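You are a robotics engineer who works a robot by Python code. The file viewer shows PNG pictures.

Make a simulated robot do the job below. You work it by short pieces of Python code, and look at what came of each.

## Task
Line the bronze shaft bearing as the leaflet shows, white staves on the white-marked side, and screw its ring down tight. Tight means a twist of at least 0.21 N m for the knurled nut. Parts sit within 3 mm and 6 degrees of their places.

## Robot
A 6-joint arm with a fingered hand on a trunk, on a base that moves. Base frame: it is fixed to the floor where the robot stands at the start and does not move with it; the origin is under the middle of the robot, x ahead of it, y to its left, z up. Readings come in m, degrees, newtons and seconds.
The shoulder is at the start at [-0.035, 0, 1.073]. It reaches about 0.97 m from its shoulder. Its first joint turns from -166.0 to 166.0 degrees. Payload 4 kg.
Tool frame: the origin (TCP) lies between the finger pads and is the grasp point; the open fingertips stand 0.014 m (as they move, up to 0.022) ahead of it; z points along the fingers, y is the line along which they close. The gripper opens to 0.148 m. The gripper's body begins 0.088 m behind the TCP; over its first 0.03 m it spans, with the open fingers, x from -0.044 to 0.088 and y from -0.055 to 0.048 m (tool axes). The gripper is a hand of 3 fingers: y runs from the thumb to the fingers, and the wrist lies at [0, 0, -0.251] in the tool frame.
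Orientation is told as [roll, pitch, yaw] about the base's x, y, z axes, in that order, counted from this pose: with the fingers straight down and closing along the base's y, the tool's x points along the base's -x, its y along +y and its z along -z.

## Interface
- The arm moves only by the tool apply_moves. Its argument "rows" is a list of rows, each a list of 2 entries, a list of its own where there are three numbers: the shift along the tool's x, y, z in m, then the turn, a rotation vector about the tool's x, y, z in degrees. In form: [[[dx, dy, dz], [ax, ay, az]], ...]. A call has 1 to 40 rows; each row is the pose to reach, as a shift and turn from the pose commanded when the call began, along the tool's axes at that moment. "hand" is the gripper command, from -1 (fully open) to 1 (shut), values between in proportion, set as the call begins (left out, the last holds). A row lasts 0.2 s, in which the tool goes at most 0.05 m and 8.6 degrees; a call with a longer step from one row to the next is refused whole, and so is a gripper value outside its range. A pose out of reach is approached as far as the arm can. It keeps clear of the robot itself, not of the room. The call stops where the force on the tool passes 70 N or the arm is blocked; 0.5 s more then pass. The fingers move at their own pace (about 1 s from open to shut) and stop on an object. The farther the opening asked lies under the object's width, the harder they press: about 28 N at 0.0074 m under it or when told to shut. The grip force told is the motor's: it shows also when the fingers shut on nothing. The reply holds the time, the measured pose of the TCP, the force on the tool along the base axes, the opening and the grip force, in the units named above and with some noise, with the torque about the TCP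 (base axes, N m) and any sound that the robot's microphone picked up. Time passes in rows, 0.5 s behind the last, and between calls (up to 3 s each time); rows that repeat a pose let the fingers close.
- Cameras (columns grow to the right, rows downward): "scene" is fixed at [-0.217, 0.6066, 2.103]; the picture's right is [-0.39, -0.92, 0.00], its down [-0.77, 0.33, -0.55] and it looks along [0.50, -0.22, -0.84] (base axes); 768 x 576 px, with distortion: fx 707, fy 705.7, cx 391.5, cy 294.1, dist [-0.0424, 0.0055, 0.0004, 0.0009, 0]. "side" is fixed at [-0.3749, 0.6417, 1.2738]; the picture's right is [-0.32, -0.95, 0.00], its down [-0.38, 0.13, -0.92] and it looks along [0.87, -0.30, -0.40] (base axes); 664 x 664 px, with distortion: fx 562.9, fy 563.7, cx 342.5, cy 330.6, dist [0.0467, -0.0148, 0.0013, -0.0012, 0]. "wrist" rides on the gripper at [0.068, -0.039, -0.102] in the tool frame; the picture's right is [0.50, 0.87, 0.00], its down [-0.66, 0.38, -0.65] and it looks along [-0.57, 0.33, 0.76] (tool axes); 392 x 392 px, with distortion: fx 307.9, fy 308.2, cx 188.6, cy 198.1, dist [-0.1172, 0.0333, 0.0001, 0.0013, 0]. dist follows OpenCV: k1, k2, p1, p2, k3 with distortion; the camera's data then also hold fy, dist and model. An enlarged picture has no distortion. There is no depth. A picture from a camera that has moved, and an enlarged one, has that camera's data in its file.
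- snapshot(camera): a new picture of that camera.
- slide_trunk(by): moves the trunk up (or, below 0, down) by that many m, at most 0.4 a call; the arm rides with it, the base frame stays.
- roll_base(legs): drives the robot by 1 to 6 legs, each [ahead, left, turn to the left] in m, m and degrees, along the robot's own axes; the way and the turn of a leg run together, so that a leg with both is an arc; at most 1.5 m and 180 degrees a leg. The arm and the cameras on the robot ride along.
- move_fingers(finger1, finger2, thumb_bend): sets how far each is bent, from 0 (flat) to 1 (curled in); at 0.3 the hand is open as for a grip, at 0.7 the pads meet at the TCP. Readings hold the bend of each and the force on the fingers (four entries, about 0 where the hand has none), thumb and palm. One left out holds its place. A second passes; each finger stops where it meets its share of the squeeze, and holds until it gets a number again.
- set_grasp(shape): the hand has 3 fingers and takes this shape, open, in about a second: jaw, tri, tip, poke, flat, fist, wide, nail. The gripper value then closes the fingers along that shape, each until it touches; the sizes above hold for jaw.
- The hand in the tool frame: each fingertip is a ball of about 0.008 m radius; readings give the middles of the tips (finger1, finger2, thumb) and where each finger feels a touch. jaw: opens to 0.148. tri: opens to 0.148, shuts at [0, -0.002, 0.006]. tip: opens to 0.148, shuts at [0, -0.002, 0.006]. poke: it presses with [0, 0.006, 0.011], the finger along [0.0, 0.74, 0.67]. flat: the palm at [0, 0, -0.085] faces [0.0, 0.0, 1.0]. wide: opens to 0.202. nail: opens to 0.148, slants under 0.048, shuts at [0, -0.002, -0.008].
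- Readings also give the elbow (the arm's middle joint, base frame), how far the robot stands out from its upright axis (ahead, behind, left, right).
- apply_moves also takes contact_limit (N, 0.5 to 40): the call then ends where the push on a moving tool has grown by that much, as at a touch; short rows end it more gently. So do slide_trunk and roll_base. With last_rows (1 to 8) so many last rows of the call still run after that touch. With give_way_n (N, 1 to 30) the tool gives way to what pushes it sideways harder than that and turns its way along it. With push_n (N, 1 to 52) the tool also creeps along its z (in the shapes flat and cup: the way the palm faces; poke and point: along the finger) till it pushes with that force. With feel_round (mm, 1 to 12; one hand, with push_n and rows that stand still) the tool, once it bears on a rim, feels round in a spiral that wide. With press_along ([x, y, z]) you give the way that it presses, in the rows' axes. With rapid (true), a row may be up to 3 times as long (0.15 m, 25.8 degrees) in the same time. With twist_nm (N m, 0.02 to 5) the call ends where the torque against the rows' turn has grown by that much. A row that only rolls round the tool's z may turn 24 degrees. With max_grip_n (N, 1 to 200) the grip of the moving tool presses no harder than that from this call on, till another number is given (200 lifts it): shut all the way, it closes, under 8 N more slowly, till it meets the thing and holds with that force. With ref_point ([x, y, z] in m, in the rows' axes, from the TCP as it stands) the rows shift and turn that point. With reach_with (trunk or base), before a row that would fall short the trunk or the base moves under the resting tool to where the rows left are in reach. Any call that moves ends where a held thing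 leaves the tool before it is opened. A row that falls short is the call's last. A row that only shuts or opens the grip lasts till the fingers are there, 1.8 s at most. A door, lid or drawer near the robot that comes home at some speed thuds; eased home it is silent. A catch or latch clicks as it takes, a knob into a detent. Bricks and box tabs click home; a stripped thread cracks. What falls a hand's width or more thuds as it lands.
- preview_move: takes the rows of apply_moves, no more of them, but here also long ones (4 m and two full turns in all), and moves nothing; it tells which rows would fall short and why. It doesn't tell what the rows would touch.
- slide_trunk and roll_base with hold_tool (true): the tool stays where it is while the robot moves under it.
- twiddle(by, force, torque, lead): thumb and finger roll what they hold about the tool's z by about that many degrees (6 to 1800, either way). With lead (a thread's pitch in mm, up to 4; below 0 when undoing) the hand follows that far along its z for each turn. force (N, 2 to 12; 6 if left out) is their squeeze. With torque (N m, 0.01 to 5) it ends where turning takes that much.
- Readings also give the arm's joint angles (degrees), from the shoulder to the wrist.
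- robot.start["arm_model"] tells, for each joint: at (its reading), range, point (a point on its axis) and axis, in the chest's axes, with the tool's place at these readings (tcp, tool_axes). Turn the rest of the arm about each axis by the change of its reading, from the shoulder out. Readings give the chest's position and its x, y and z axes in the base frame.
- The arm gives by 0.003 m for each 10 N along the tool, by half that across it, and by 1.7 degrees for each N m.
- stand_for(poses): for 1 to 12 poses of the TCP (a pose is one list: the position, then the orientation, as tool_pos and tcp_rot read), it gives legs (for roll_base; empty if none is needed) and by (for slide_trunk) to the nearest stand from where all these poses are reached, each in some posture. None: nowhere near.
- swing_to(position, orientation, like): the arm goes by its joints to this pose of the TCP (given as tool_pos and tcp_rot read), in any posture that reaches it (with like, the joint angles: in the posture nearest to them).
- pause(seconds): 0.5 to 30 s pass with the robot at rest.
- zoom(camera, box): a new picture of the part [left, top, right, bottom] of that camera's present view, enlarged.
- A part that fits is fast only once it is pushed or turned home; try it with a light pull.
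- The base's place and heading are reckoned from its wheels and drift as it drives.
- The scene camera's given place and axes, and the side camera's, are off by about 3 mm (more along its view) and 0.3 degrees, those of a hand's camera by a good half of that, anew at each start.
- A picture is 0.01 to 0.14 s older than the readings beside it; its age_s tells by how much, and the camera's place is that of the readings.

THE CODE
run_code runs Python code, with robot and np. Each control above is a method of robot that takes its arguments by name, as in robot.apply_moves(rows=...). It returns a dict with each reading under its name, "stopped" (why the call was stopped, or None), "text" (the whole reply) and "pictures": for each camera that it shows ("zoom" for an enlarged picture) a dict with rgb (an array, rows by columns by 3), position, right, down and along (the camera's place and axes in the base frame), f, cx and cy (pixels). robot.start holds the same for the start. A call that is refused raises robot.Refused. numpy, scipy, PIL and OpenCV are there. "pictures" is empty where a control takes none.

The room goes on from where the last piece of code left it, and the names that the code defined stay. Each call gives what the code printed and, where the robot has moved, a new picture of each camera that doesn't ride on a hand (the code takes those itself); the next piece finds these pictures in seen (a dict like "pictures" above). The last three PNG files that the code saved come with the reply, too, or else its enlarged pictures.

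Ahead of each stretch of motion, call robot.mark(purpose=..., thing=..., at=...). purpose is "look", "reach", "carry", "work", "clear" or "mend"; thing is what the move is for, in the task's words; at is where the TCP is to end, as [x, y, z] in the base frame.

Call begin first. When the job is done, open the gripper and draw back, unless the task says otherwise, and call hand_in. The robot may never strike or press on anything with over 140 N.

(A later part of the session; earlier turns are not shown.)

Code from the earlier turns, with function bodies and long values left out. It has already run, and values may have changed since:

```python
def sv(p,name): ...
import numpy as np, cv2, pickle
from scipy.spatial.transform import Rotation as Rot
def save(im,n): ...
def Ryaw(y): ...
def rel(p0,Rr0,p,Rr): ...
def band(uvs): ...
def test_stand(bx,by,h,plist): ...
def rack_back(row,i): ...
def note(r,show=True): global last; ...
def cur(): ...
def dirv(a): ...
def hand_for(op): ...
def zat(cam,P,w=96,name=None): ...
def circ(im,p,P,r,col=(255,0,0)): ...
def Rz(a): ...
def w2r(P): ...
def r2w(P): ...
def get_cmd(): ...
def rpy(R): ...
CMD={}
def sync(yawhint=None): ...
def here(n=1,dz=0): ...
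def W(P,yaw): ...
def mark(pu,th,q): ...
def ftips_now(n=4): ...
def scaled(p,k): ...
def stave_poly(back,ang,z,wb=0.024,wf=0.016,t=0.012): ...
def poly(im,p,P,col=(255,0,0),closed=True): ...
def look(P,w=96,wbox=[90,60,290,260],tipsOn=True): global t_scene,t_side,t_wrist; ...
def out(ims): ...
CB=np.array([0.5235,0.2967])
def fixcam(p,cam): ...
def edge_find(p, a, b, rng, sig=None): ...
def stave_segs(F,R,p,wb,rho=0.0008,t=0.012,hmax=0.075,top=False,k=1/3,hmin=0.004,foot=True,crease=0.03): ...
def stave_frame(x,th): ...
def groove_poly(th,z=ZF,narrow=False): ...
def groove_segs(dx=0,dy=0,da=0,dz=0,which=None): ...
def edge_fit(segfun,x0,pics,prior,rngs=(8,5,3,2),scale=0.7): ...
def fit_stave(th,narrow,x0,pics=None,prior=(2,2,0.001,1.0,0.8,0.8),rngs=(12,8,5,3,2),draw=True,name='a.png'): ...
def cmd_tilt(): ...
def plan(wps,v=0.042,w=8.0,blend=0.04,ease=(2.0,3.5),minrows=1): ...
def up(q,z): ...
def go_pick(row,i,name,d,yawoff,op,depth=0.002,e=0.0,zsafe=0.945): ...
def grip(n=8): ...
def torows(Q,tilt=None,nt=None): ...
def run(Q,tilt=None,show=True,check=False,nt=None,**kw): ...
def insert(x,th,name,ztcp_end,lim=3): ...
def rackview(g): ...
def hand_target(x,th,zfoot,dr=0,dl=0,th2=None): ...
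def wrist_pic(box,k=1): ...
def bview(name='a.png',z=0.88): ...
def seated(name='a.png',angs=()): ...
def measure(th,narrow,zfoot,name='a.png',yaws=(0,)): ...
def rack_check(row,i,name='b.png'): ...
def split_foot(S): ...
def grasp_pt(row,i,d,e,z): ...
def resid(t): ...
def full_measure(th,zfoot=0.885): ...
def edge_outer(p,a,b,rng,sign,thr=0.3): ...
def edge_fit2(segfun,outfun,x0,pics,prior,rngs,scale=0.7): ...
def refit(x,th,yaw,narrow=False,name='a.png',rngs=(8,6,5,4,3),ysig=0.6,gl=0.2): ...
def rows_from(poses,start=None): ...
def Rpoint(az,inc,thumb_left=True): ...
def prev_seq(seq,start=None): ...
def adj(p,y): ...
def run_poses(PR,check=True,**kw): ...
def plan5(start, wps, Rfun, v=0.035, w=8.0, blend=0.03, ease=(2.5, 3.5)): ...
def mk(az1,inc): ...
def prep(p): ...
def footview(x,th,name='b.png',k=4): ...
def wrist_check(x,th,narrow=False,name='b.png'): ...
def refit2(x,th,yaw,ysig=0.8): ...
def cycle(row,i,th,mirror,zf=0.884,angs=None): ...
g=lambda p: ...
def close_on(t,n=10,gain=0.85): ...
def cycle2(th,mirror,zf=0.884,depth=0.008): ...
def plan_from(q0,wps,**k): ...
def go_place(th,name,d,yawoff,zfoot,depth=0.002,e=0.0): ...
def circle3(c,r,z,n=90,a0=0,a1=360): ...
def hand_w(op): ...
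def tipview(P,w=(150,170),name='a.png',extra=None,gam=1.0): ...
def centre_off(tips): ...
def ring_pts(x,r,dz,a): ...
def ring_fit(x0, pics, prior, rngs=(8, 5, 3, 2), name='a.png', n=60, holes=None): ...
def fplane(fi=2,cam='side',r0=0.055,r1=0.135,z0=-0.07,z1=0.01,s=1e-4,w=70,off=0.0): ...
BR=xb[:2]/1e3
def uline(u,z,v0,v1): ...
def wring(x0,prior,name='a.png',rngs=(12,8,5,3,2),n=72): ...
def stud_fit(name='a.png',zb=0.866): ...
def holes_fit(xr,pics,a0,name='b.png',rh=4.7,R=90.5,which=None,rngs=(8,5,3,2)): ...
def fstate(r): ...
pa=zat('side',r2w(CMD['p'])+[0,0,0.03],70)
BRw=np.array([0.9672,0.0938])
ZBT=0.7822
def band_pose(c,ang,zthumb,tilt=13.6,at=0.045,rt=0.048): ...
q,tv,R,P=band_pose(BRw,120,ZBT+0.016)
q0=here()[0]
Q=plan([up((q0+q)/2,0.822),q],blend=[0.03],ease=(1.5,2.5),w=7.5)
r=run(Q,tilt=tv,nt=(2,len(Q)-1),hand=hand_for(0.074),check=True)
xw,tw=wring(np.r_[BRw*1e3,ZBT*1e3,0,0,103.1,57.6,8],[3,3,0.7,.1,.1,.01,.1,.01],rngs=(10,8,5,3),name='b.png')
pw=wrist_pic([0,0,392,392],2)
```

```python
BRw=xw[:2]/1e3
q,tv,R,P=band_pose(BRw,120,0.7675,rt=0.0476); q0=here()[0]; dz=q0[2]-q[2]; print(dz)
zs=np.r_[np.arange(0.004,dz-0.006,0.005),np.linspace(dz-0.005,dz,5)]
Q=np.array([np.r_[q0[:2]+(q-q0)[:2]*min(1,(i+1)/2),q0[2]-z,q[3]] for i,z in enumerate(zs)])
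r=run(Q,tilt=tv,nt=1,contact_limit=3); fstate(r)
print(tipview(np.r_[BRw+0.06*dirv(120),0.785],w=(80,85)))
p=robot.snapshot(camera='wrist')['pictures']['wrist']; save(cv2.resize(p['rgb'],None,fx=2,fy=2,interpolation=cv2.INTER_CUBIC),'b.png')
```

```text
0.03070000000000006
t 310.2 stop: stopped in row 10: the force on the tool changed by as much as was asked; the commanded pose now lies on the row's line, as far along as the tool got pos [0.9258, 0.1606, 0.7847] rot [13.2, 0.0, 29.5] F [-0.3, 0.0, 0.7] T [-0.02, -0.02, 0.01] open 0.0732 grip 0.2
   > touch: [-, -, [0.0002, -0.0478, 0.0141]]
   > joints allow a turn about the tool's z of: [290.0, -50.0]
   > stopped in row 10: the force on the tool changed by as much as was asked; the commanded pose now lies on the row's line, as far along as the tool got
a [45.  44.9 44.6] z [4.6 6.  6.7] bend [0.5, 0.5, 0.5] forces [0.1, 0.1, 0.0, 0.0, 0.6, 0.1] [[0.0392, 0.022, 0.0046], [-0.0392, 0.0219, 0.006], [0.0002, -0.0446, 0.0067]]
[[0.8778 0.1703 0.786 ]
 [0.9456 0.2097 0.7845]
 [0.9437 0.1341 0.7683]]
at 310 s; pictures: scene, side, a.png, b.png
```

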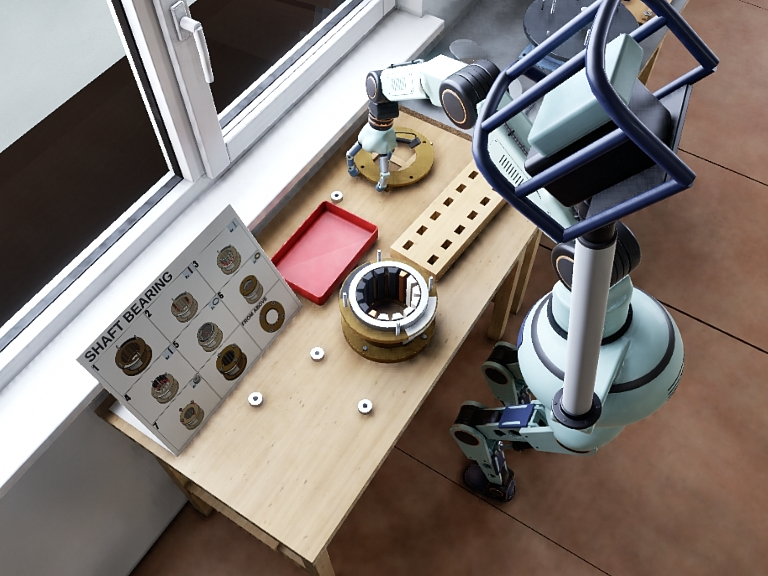

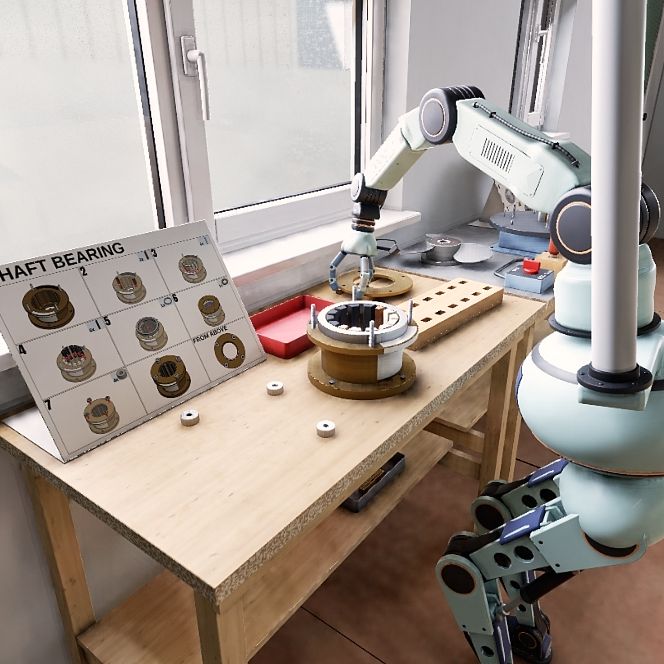

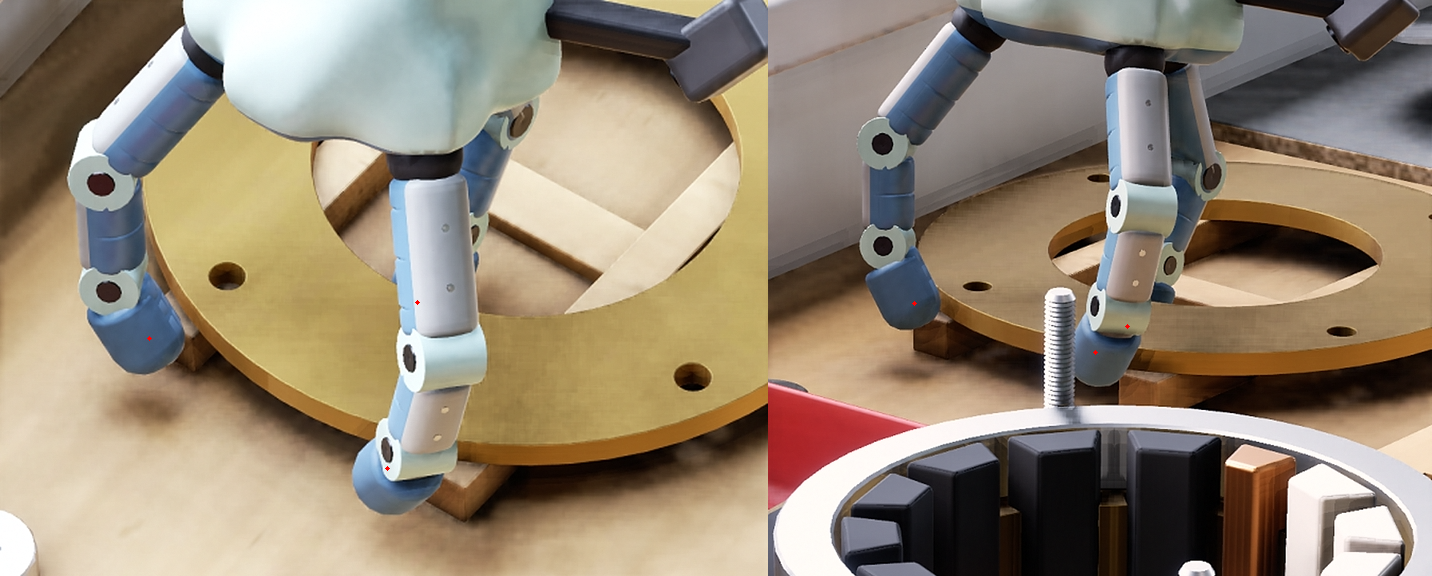

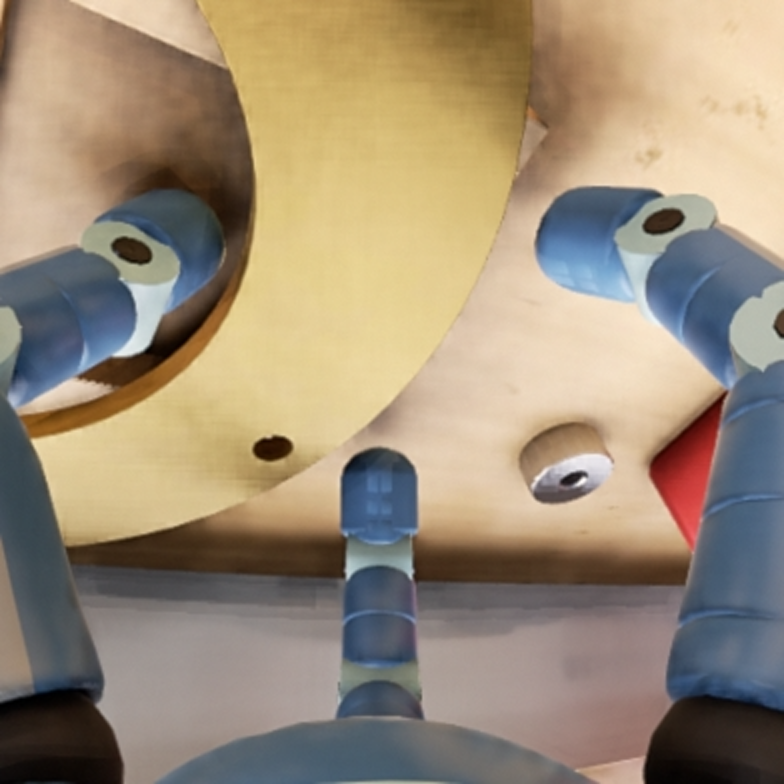

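```python
tl=cmd_tilt()
r=run(here(2),tilt=tl,nt=1,hand=1); fstate(r)
print(tipview(np.r_[BRw+0.06*dirv(120),0.785],w=(80,85)))
p=robot.snapshot(camera='wrist')['pictures']['wrist']; save(cv2.resize(p['rgb'],None,fx=2,fy=2,interpolation=cv2.INTER_CUBIC),'b.png')
```

```text
t 312.3 stop: None pos [0.9252, 0.1613, 0.7851] rot [14.1, -0.2, 29.7] F [0.1, 3.2, 0.8] T [0.32, 0.16, 0.09] open 0.0476 grip 27.7
   > touch: [[0.0049, 0.0113, 0.0057], [-0.0049, 0.0107, 0.0063], [-0.0002, -0.0373, 0.0024]]
   > joints allow a turn about the tool's z of: [290.0, -50.0]
a [16.2 15.9 39.1] z [-0.1 -1.1  6.1] bend [0.7, 0.7, 0.53] forces [23.2, 21.6, 0.0, 0.0, 34.9, 0.0] [[0.006, 0.0151, -0.0001], [-0.0064, 0.0146, -0.0011], [-0.0003, -0.0391, 0.0061]]
[[0.9104 0.1801 0.7889]
 [0.9215 0.1857 0.7897]
 [0.9415 0.1389 0.7701]]
at 312 s; pictures: scene, side, a.png, b.png
```

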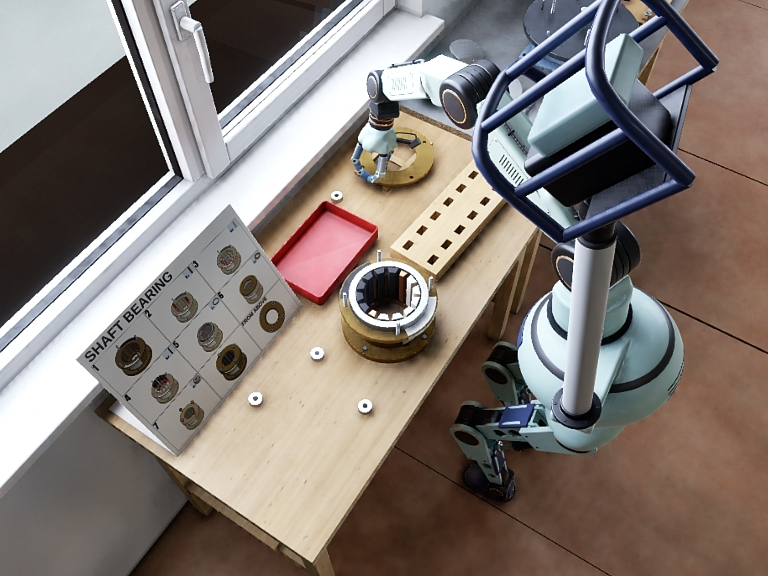

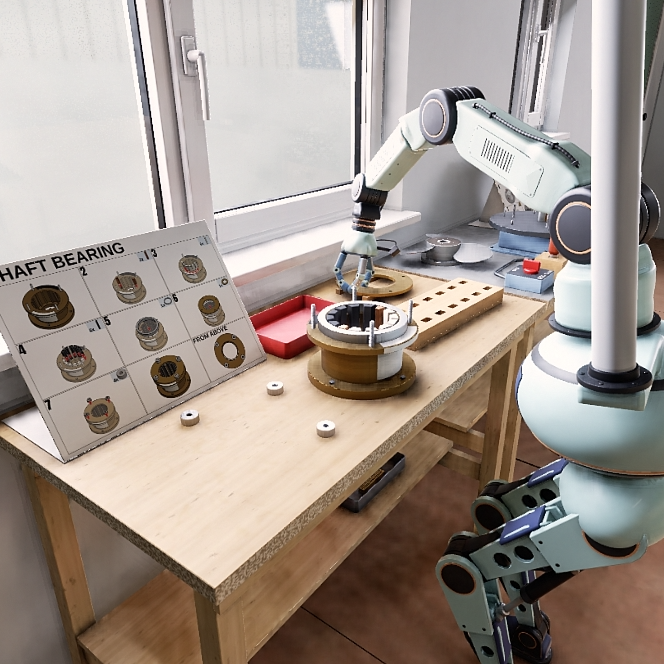

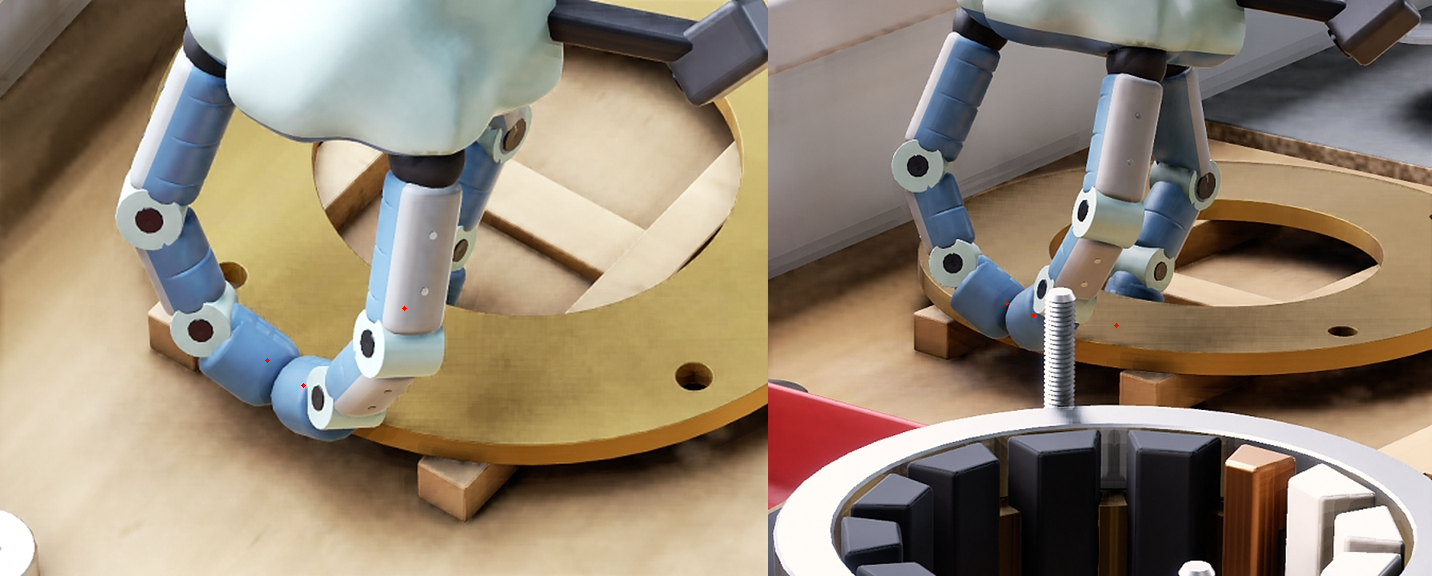

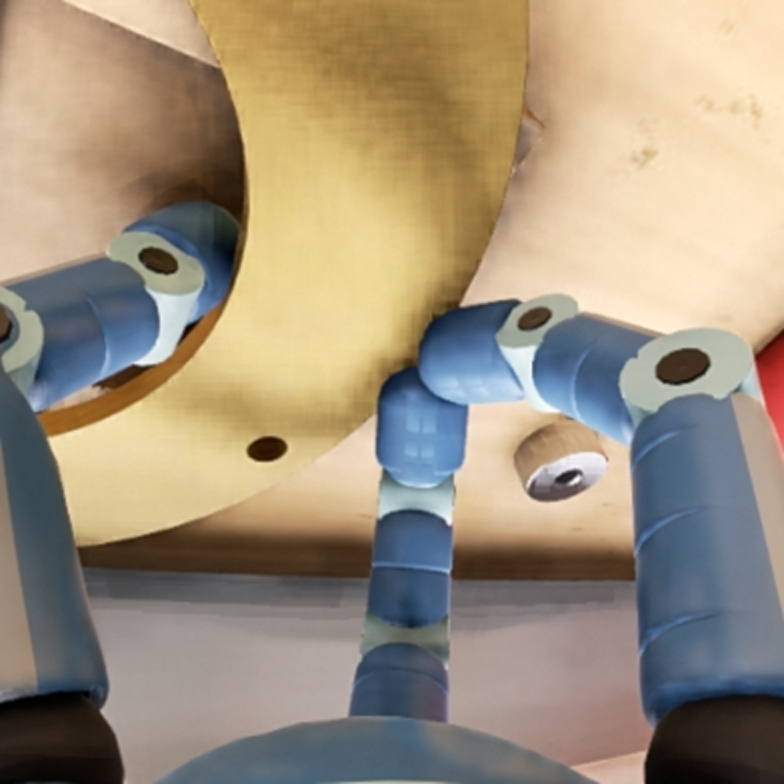

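```python
q0=here()[0]
Q=np.array([q0+[0,0,z,0] for z in (0.002,0.005,0.009,0.013,0.017,0.020)])
mark('carry','bronze ring',W(np.r_[CB+0.09*dirv(104),0.89],14))
r=run(Q,tilt=tl,nt=1); fstate(r)
print(tipview(np.r_[BRw,0.79],w=(110,110)))
p=robot.snapshot(camera='wrist')['pictures']['wrist']; save(cv2.resize(p['rgb'],None,fx=2,fy=2,interpolation=cv2.INTER_CUBIC),'b.png')
```

```text
t 314.0 stop: None pos [0.9268, 0.1615, 0.805] rot [13.5, 0.1, 29.8] F [0.5, -0.8, -9.0] T [0.2, 0.08, 0.01] open 0.0495 grip 28.7
   > touch: [[0.0092, 0.006, 0.0104], [-0.0075, 0.0049, 0.0096], [0.0004, -0.0402, 0.0073]]
   > joints allow a turn about the tool's z of: [290.0, -50.0]
a [14.1 13.8 43.7] z [2.2 2.  6.1] bend [0.69, 0.69, 0.5] forces [16.5, 16.1, 0.0, 0.0, 33.2, 0.0] [[0.0093, 0.0106, 0.0022], [-0.009, 0.0105, 0.002], [0.0005, -0.0437, 0.0061]]
[[0.9095 0.1752 0.8056]
 [0.9254 0.1842 0.8057]
 [0.943  0.1346 0.789 ]]
at 314 s; pictures: scene, side, a.png, b.png
```

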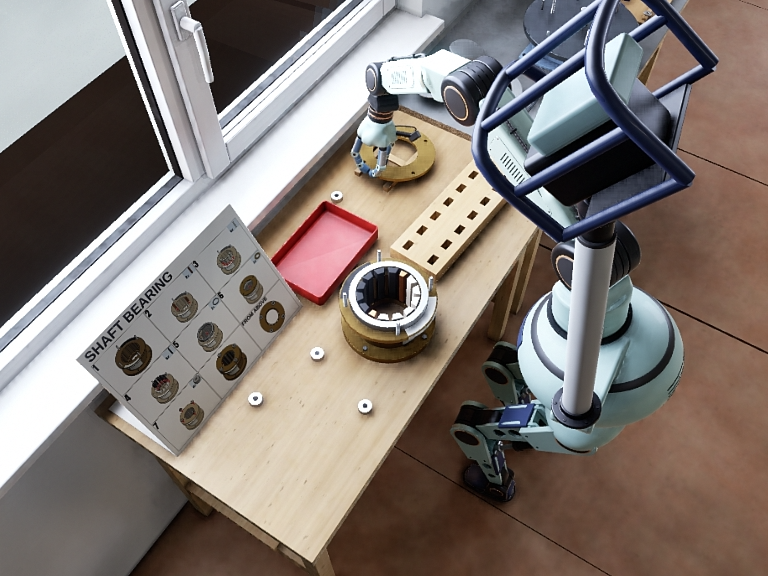

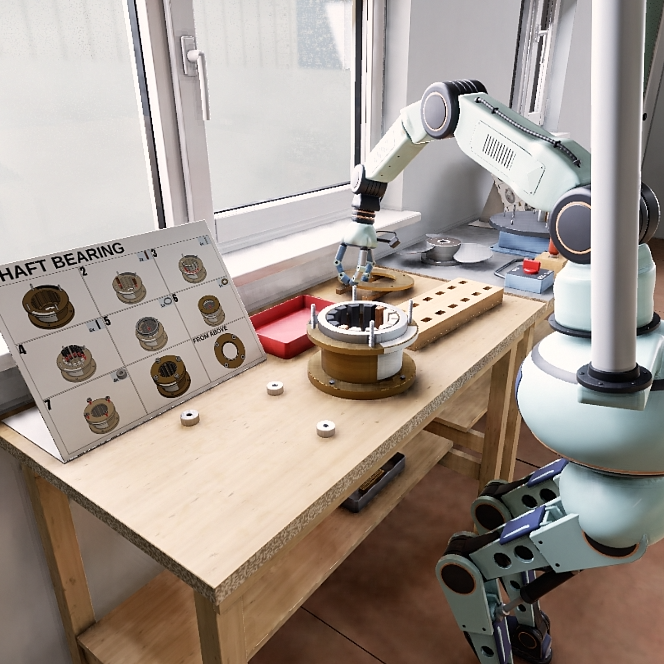

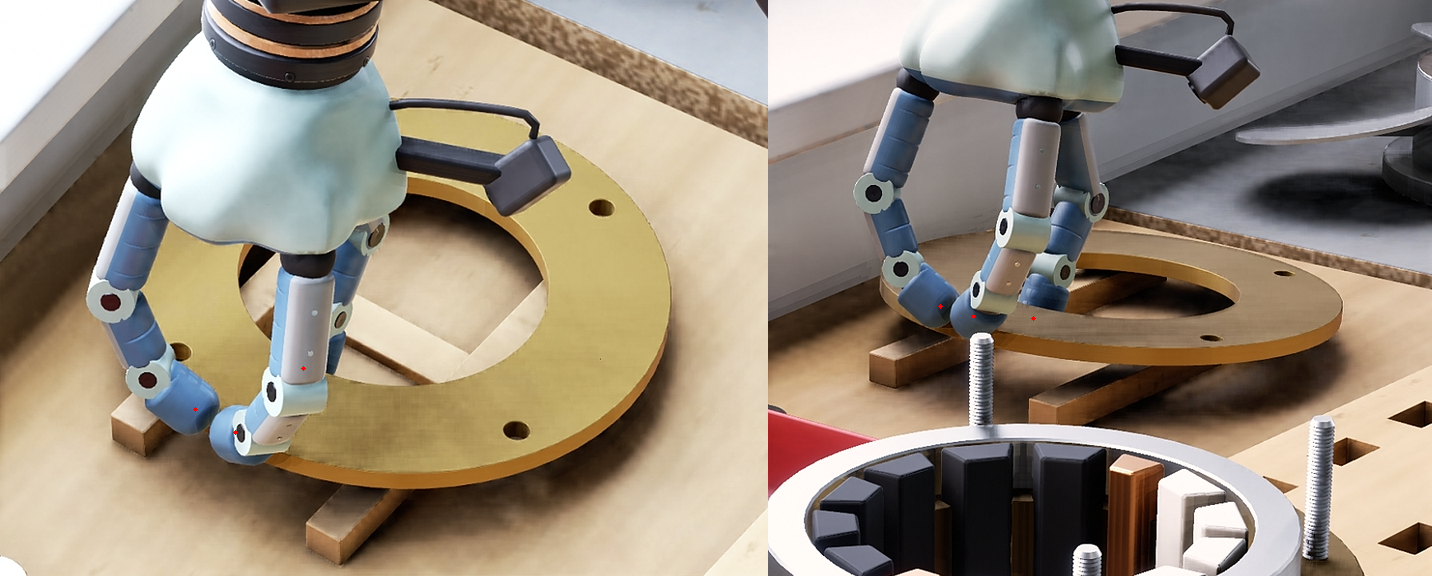

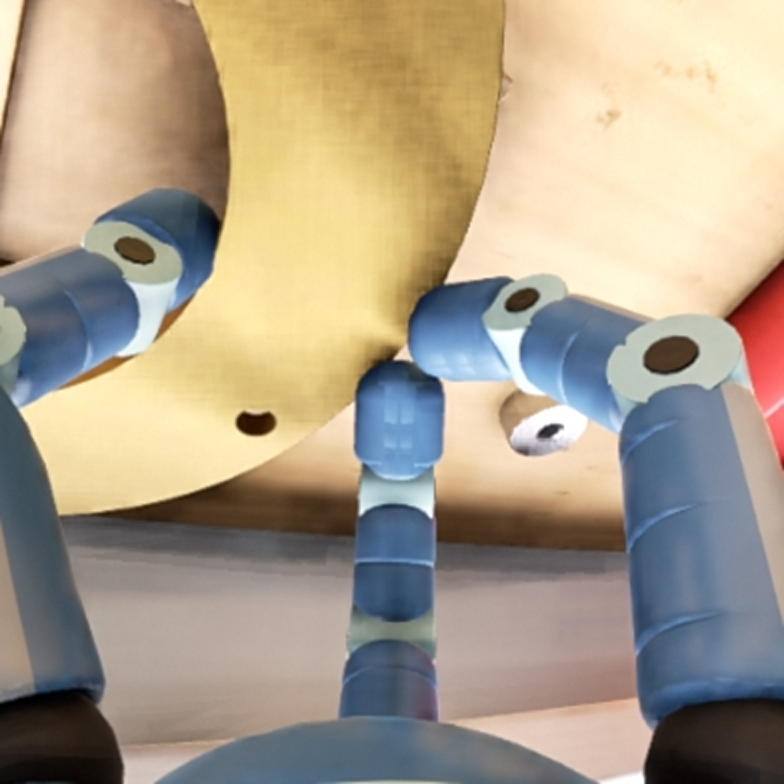

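```python
pics=[fixcam(zat(c,np.r_[BR,0.79],w),c) for c,w in (('scene',96),('side',100))]
tvr=5*dirv(30)
xr=ring_fit([970.5,88.5,791,tvr[0],tvr[1],103.2,57.8,8],pics,[4,4,4,2,2,.1,.1,.1],rngs=(12,8,5,3,2),name='b.png')
q0=here()[0]
Q=np.array([q0-[0,0,z,0] for z in (0.003,0.008,0.013,0.0165,0.018)])
mark('mend','bronze ring',Q[-1])
r=run(Q,tilt=tl,nt=1); fstate(r)
print(tipview(np.r_[BRw,0.79],w=(110,110)))
```

```text
ring [969.79  87.43 791.26   4.3    2.64 103.27  57.86   7.83] (266, 0.3)
t 315.4 stop: None pos [0.9267, 0.1611, 0.7913] rot [12.4, 0.1, 29.8] F [1.5, -0.5, -2.1] T [0.0, -0.05, 0.06] open 0.0492 grip 28.6
   > touch: [[0.0101, 0.0072, 0.0121], [-0.0118, 0.0069, 0.0117], [-0.0005, -0.0394, 0.0058]]
   > joints allow a turn about the tool's z of: [290.0, -50.0]
a [15.4 16.2 43.4] z [3.2 3.1 5.5] bend [0.67, 0.67, 0.51] forces [18.9, 15.9, 0.1, 0.0, 35.3, 0.0] [[0.0102, 0.0116, 0.0032], [-0.0121, 0.0107, 0.0031], [0.0, -0.0434, 0.0055]]
[[0.9081 0.1757 0.7869]
 [0.9279 0.1861 0.7867]
 [0.9434 0.135  0.7717]]
at 315 s; pictures: scene, side, b.png, a.png
```

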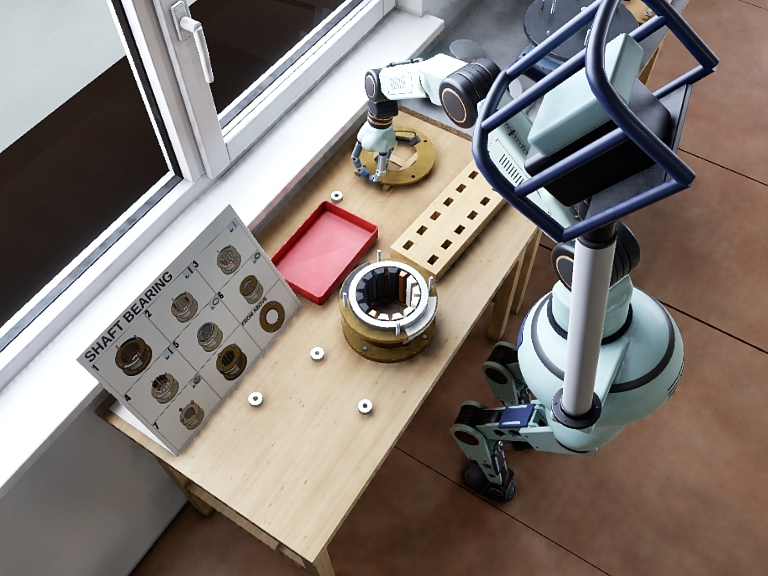

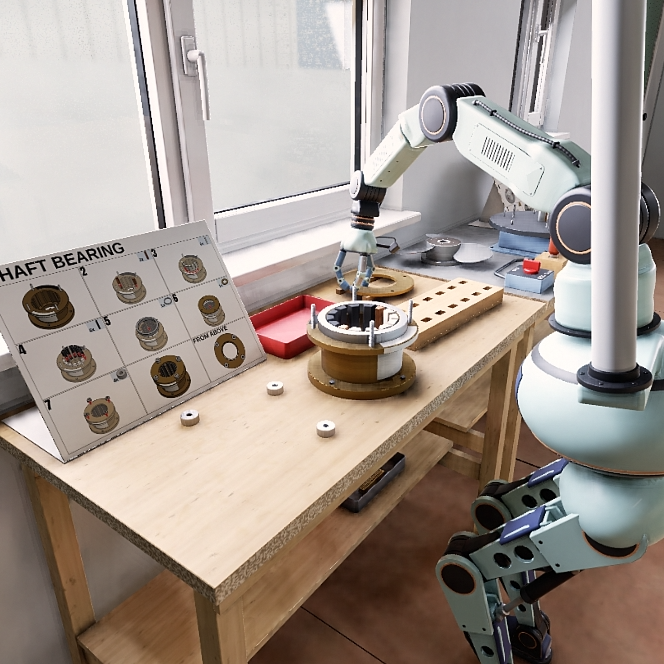

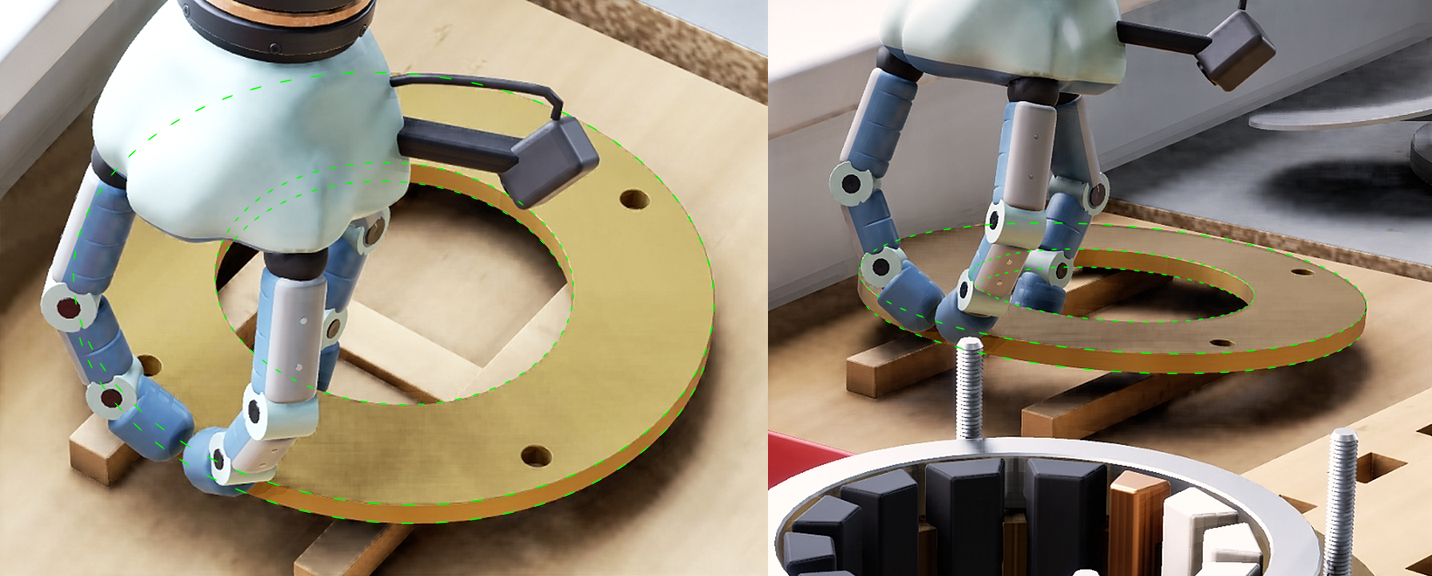

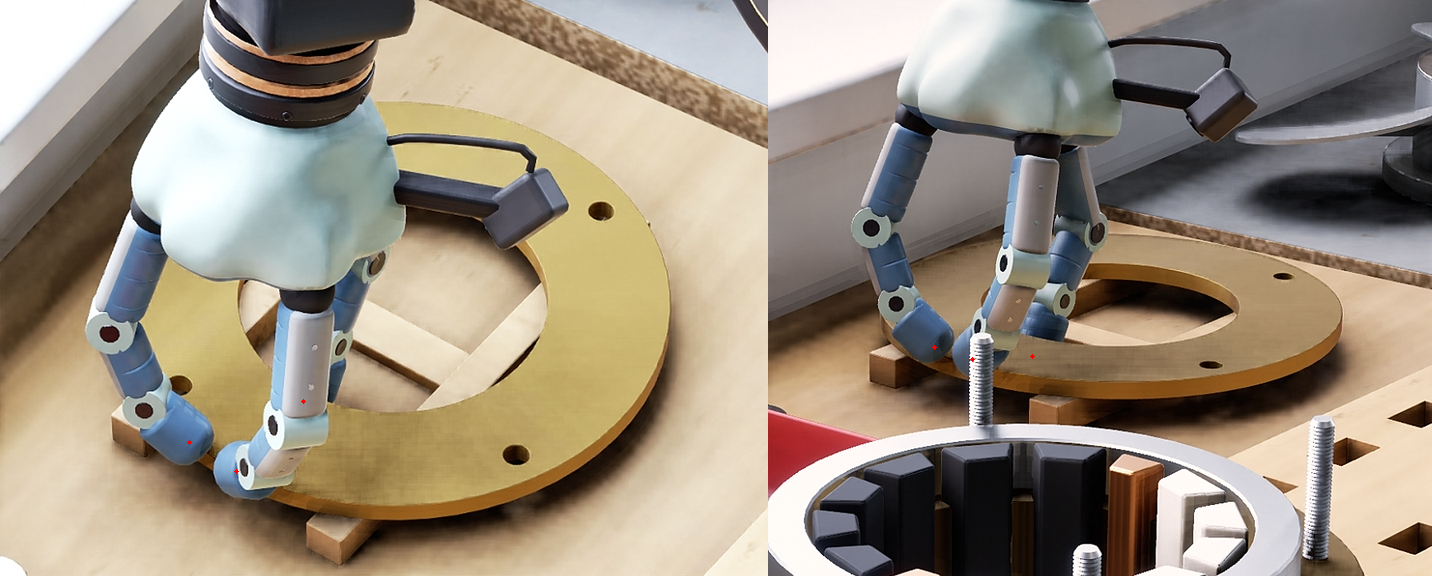

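```python
BRw=np.array([0.9693,0.0885])
q0=here()[0]; qh=W(np.r_[BRw+0.033*dirv(120),0.817],30)
Q=np.vstack([[q0+[0,0,0.0005,0],q0+[0,0,0.002,0]],plan_from(q0+[0,0,0.002,0],[up(q0,0.819),qh],v=0.02,blend=0.01,ease=(1.5,2))])
mark('reach','bronze ring',up(qh,0.785))
r=run(Q,tilt=5*dirv(30),nt=(3,len(Q)),hand=hand_for(0.088)); fstate(r)
r=note(robot.set_grasp(shape='flat')); fstate(r)
r=note(robot.pause(seconds=0.5)); fstate(r)
r=note(robot.move_fingers(thumb_bend=0.36)); fstate(r)
print(tipview(np.r_[BRw,0.81],w=(110,110)))
```

```text
t 319.2 stop: None pos [0.956, 0.1068, 0.8172] rot [4.8, 0.0, 29.5] F [-0.6, -0.7, 0.4] T [-0.02, -0.01, -0.03] open 0.0877 grip 0.1
   > joints allow a turn about the tool's z of: [280.0, -50.0]
a [50.8 51.9 51.6] z [6.1 6.4 5.8] bend [0.46, 0.46, 0.46] forces [0.1, 0.0, 0.1, 0.0, 0.0, 0.0] [[0.0439, 0.0256, 0.0061], [-0.0446, 0.0266, 0.0064], [0.0, -0.0516, 0.0058]]
t 320.1 stop: None pos [0.9561, 0.107, 0.8172] rot [4.8, 0.0, 29.5] F [0.6, 0.7, 0.6] T [-0.02, 0.04, 0.0] open 0.0002 grip 0.1
a [22.5 23.5 30.2] z [15.1 15.9 -7.6] bend [0.58, 0.58, 0.74] forces [0.0, 0.0, 0.0, 0.0, 0.0, 0.0] [[0.0172, 0.0145, 0.0151], [-0.0207, 0.0112, 0.0159], [0.0, 0.0302, -0.0076]]
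t 320.6 stop: None pos [0.9561, 0.107, 0.8172] rot [4.8, 0.0, 29.5] F [-0.1, -0.3, 0.3] T [0.02, 0.0, 0.01] open 0.0002 grip 0.1
   > mean force: [-0.34, -0.06, -0.17]
a [18.9 17.  33.4] z [ 14.2  15.  -10.8] bend [0.6, 0.61, 0.77] forces [0.1, 0.0, 0.1, 0.0, 0.0, 0.0] [[0.0129, 0.0138, 0.0142], [-0.0146, 0.0088, 0.015], [-0.0003, 0.0334, -0.0108]]
t 321.9 stop: None pos [0.9561, 0.107, 0.8172] rot [4.8, 0.0, 29.5] F [0.8, -0.1, 0.4] T [0.07, -0.02, 0.01] open 0.0055 grip 0.0
   > mean force: [0.01, 0.09, -0.01]
a [18.9 17.   0.8] z [14.2 15.   4.4] bend [0.6, 0.61, 0.84] forces [0.0, 0.0, 0.0, 0.0, 0.0, 0.0] [[0.0129, 0.0138, 0.0142], [-0.0146, 0.0088, 0.015], [0.0001, -0.0008, 0.0044]]
[[0.9341 0.1236 0.8041]
 [0.9604 0.1331 0.8028]
 [0.9529 0.1167 0.8125]]
at 322 s; pictures: scene, side, a.png
```

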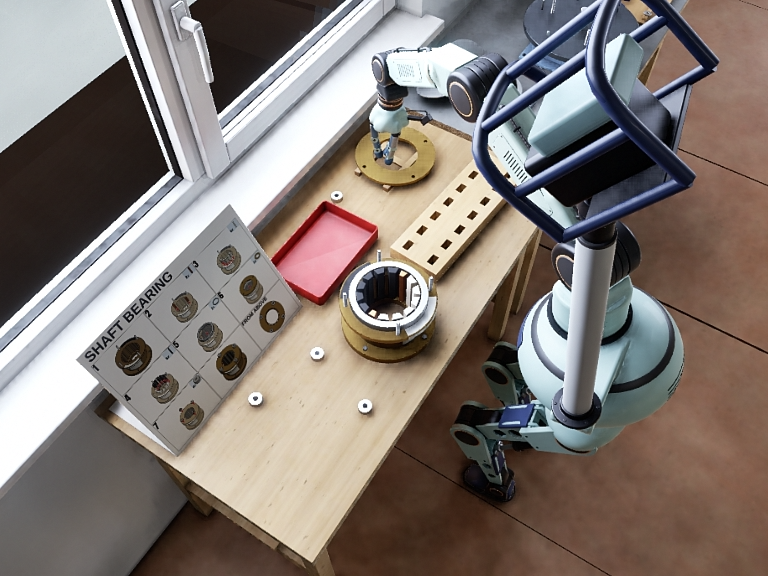

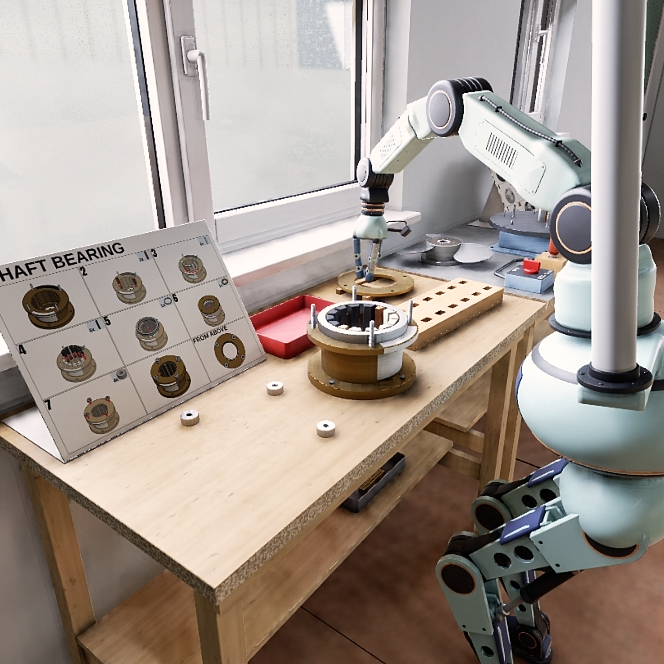

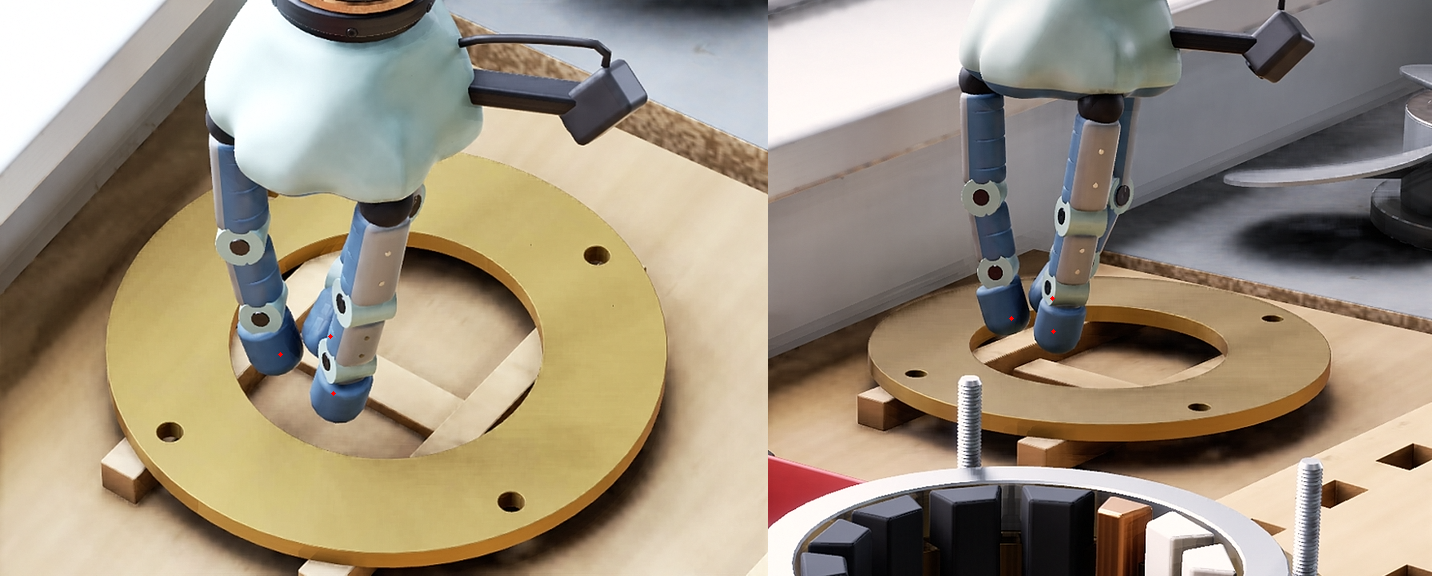

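```python
r=note(robot.pause(seconds=2.5)); fstate(r)
xw,tw=wring(np.r_[BRw*1e3,781.8,0,0,103.1,57.65,8],[3,3,0.8,.1,.1,.01,.1,.01],rngs=(14,10,8,5,3),name='b.png')
print(tipview(np.r_[BRw,0.81],w=(110,110)))
```

```text
t 324.4 stop: None pos [0.9561, 0.107, 0.8172] rot [4.8, 0.0, 29.5] F [-0.2, 0.2, -0.1] T [-0.01, 0.01, -0.02] open 0.0716 grip 0.1
   > mean force: [-0.11, -0.05, -0.14]
a [18.9 17.  73.3] z [14.2 15.   6. ] bend [0.6, 0.61, 0.38] forces [0.1, 0.0, 0.0, 0.1, 0.1, 0.0] [[0.0129, 0.0138, 0.0142], [-0.0146, 0.0088, 0.015], [0.0004, -0.0733, 0.006]]
wrist ring [967.41  86.89 782.02   0.01   0.1  103.1   57.6    8.  ] (68, 0.11) centre in tool mm [  2.43 -36.37  31.93]
[[0.9341 0.1236 0.8041]
 [0.9604 0.1331 0.8028]
 [0.9887 0.0541 0.8046]]
at 324 s; pictures: scene, side, b.png, a.png
```

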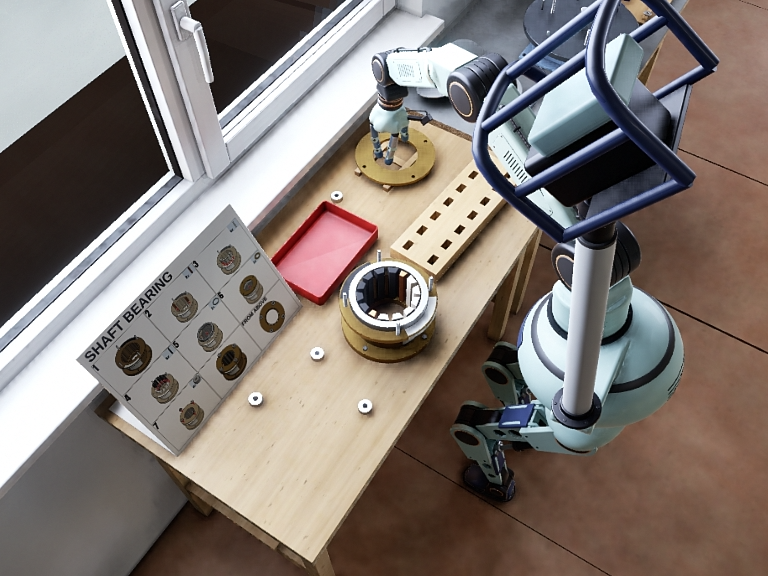

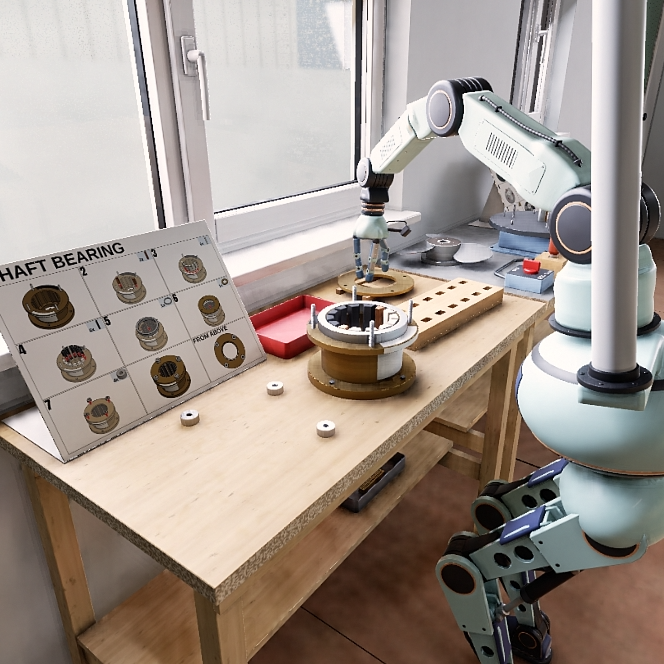

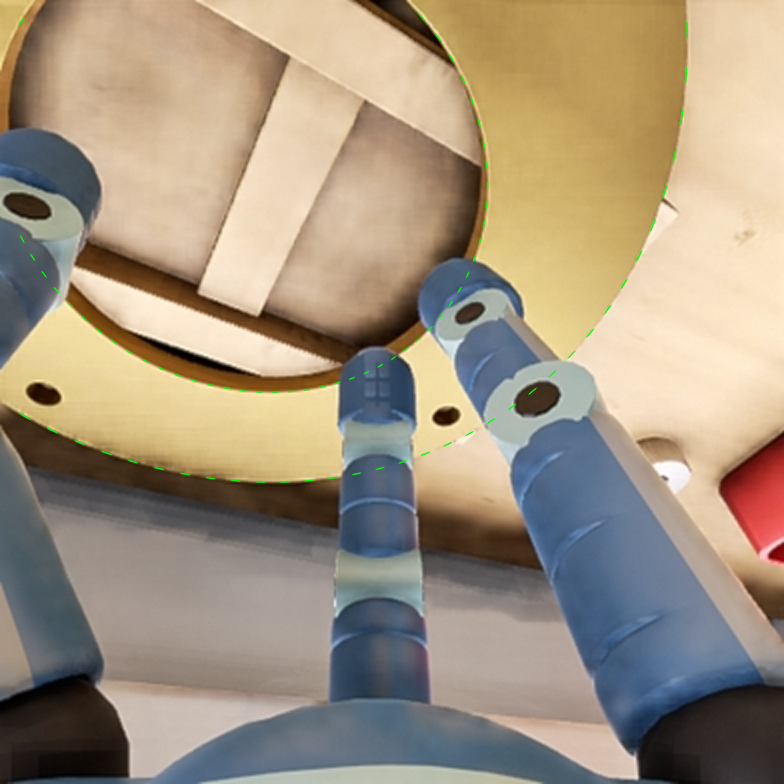

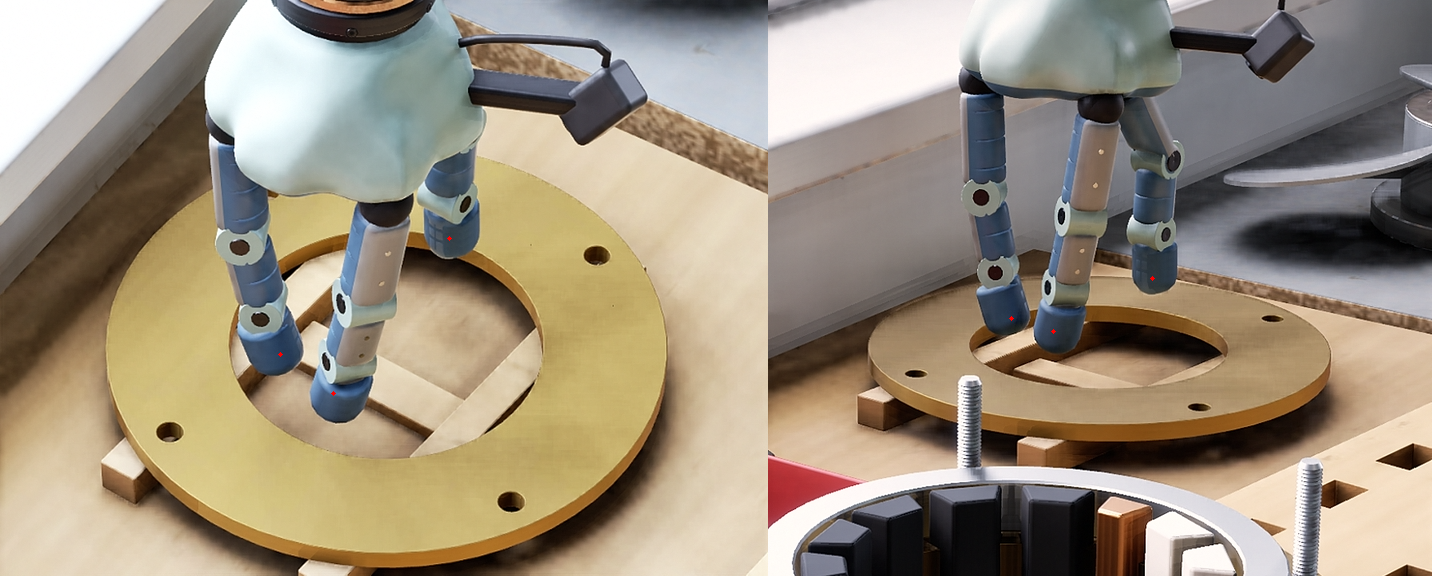

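```python
BRw=xw[:2]/1e3
q0=here()[0]; d=np.r_[0.0043*dirv(300),0,0]
zs=np.r_[0.002,0.006,0.011,0.016,0.021,0.026,0.030,0.032,0.0335,0.035]
Q=np.array([q0+d*min(1,(i+1)/2)-[0,0,z,0] for i,z in enumerate(zs)])
mark('reach','bronze ring',Q[-1])
r=run(Q,tilt=5.5*dirv(30),nt=2,contact_limit=5); fstate(r)
print(tipview(np.r_[BRw,0.79],w=(100,100)))
p=robot.snapshot(camera='wrist')['pictures']['wrist']; save(cv2.resize(p['rgb'],None,fx=2,fy=2,interpolation=cv2.INTER_CUBIC),'b.png')
```

```text
t 326.9 stop: None pos [0.9574, 0.1048, 0.7835] rot [5.6, -0.2, 29.6] F [0.9, -0.6, 1.7] T [0.0, -0.03, -0.01] open 0.0713 grip 0.9
   > touch: [[0.0184, 0.0103, 0.0239], [-0.021, 0.0046, 0.0227], -]
   > joints allow a turn about the tool's z of: [280.0, -50.0]
a [16.6 16.7 73.3] z [15.  14.4  6. ] bend [0.6, 0.61, 0.38] forces [0.4, 1.6, 0.1, 0.0, 0.0, 0.1] [[0.0116, 0.0119, 0.015], [-0.015, 0.0073, 0.0144], [0.0004, -0.0733, 0.006]]
[[0.9383 0.1191 0.7682]
 [0.9636 0.1284 0.7684]
 [0.9908 0.0505 0.769 ]]
at 327 s; pictures: scene, side, a.png, b.png
```

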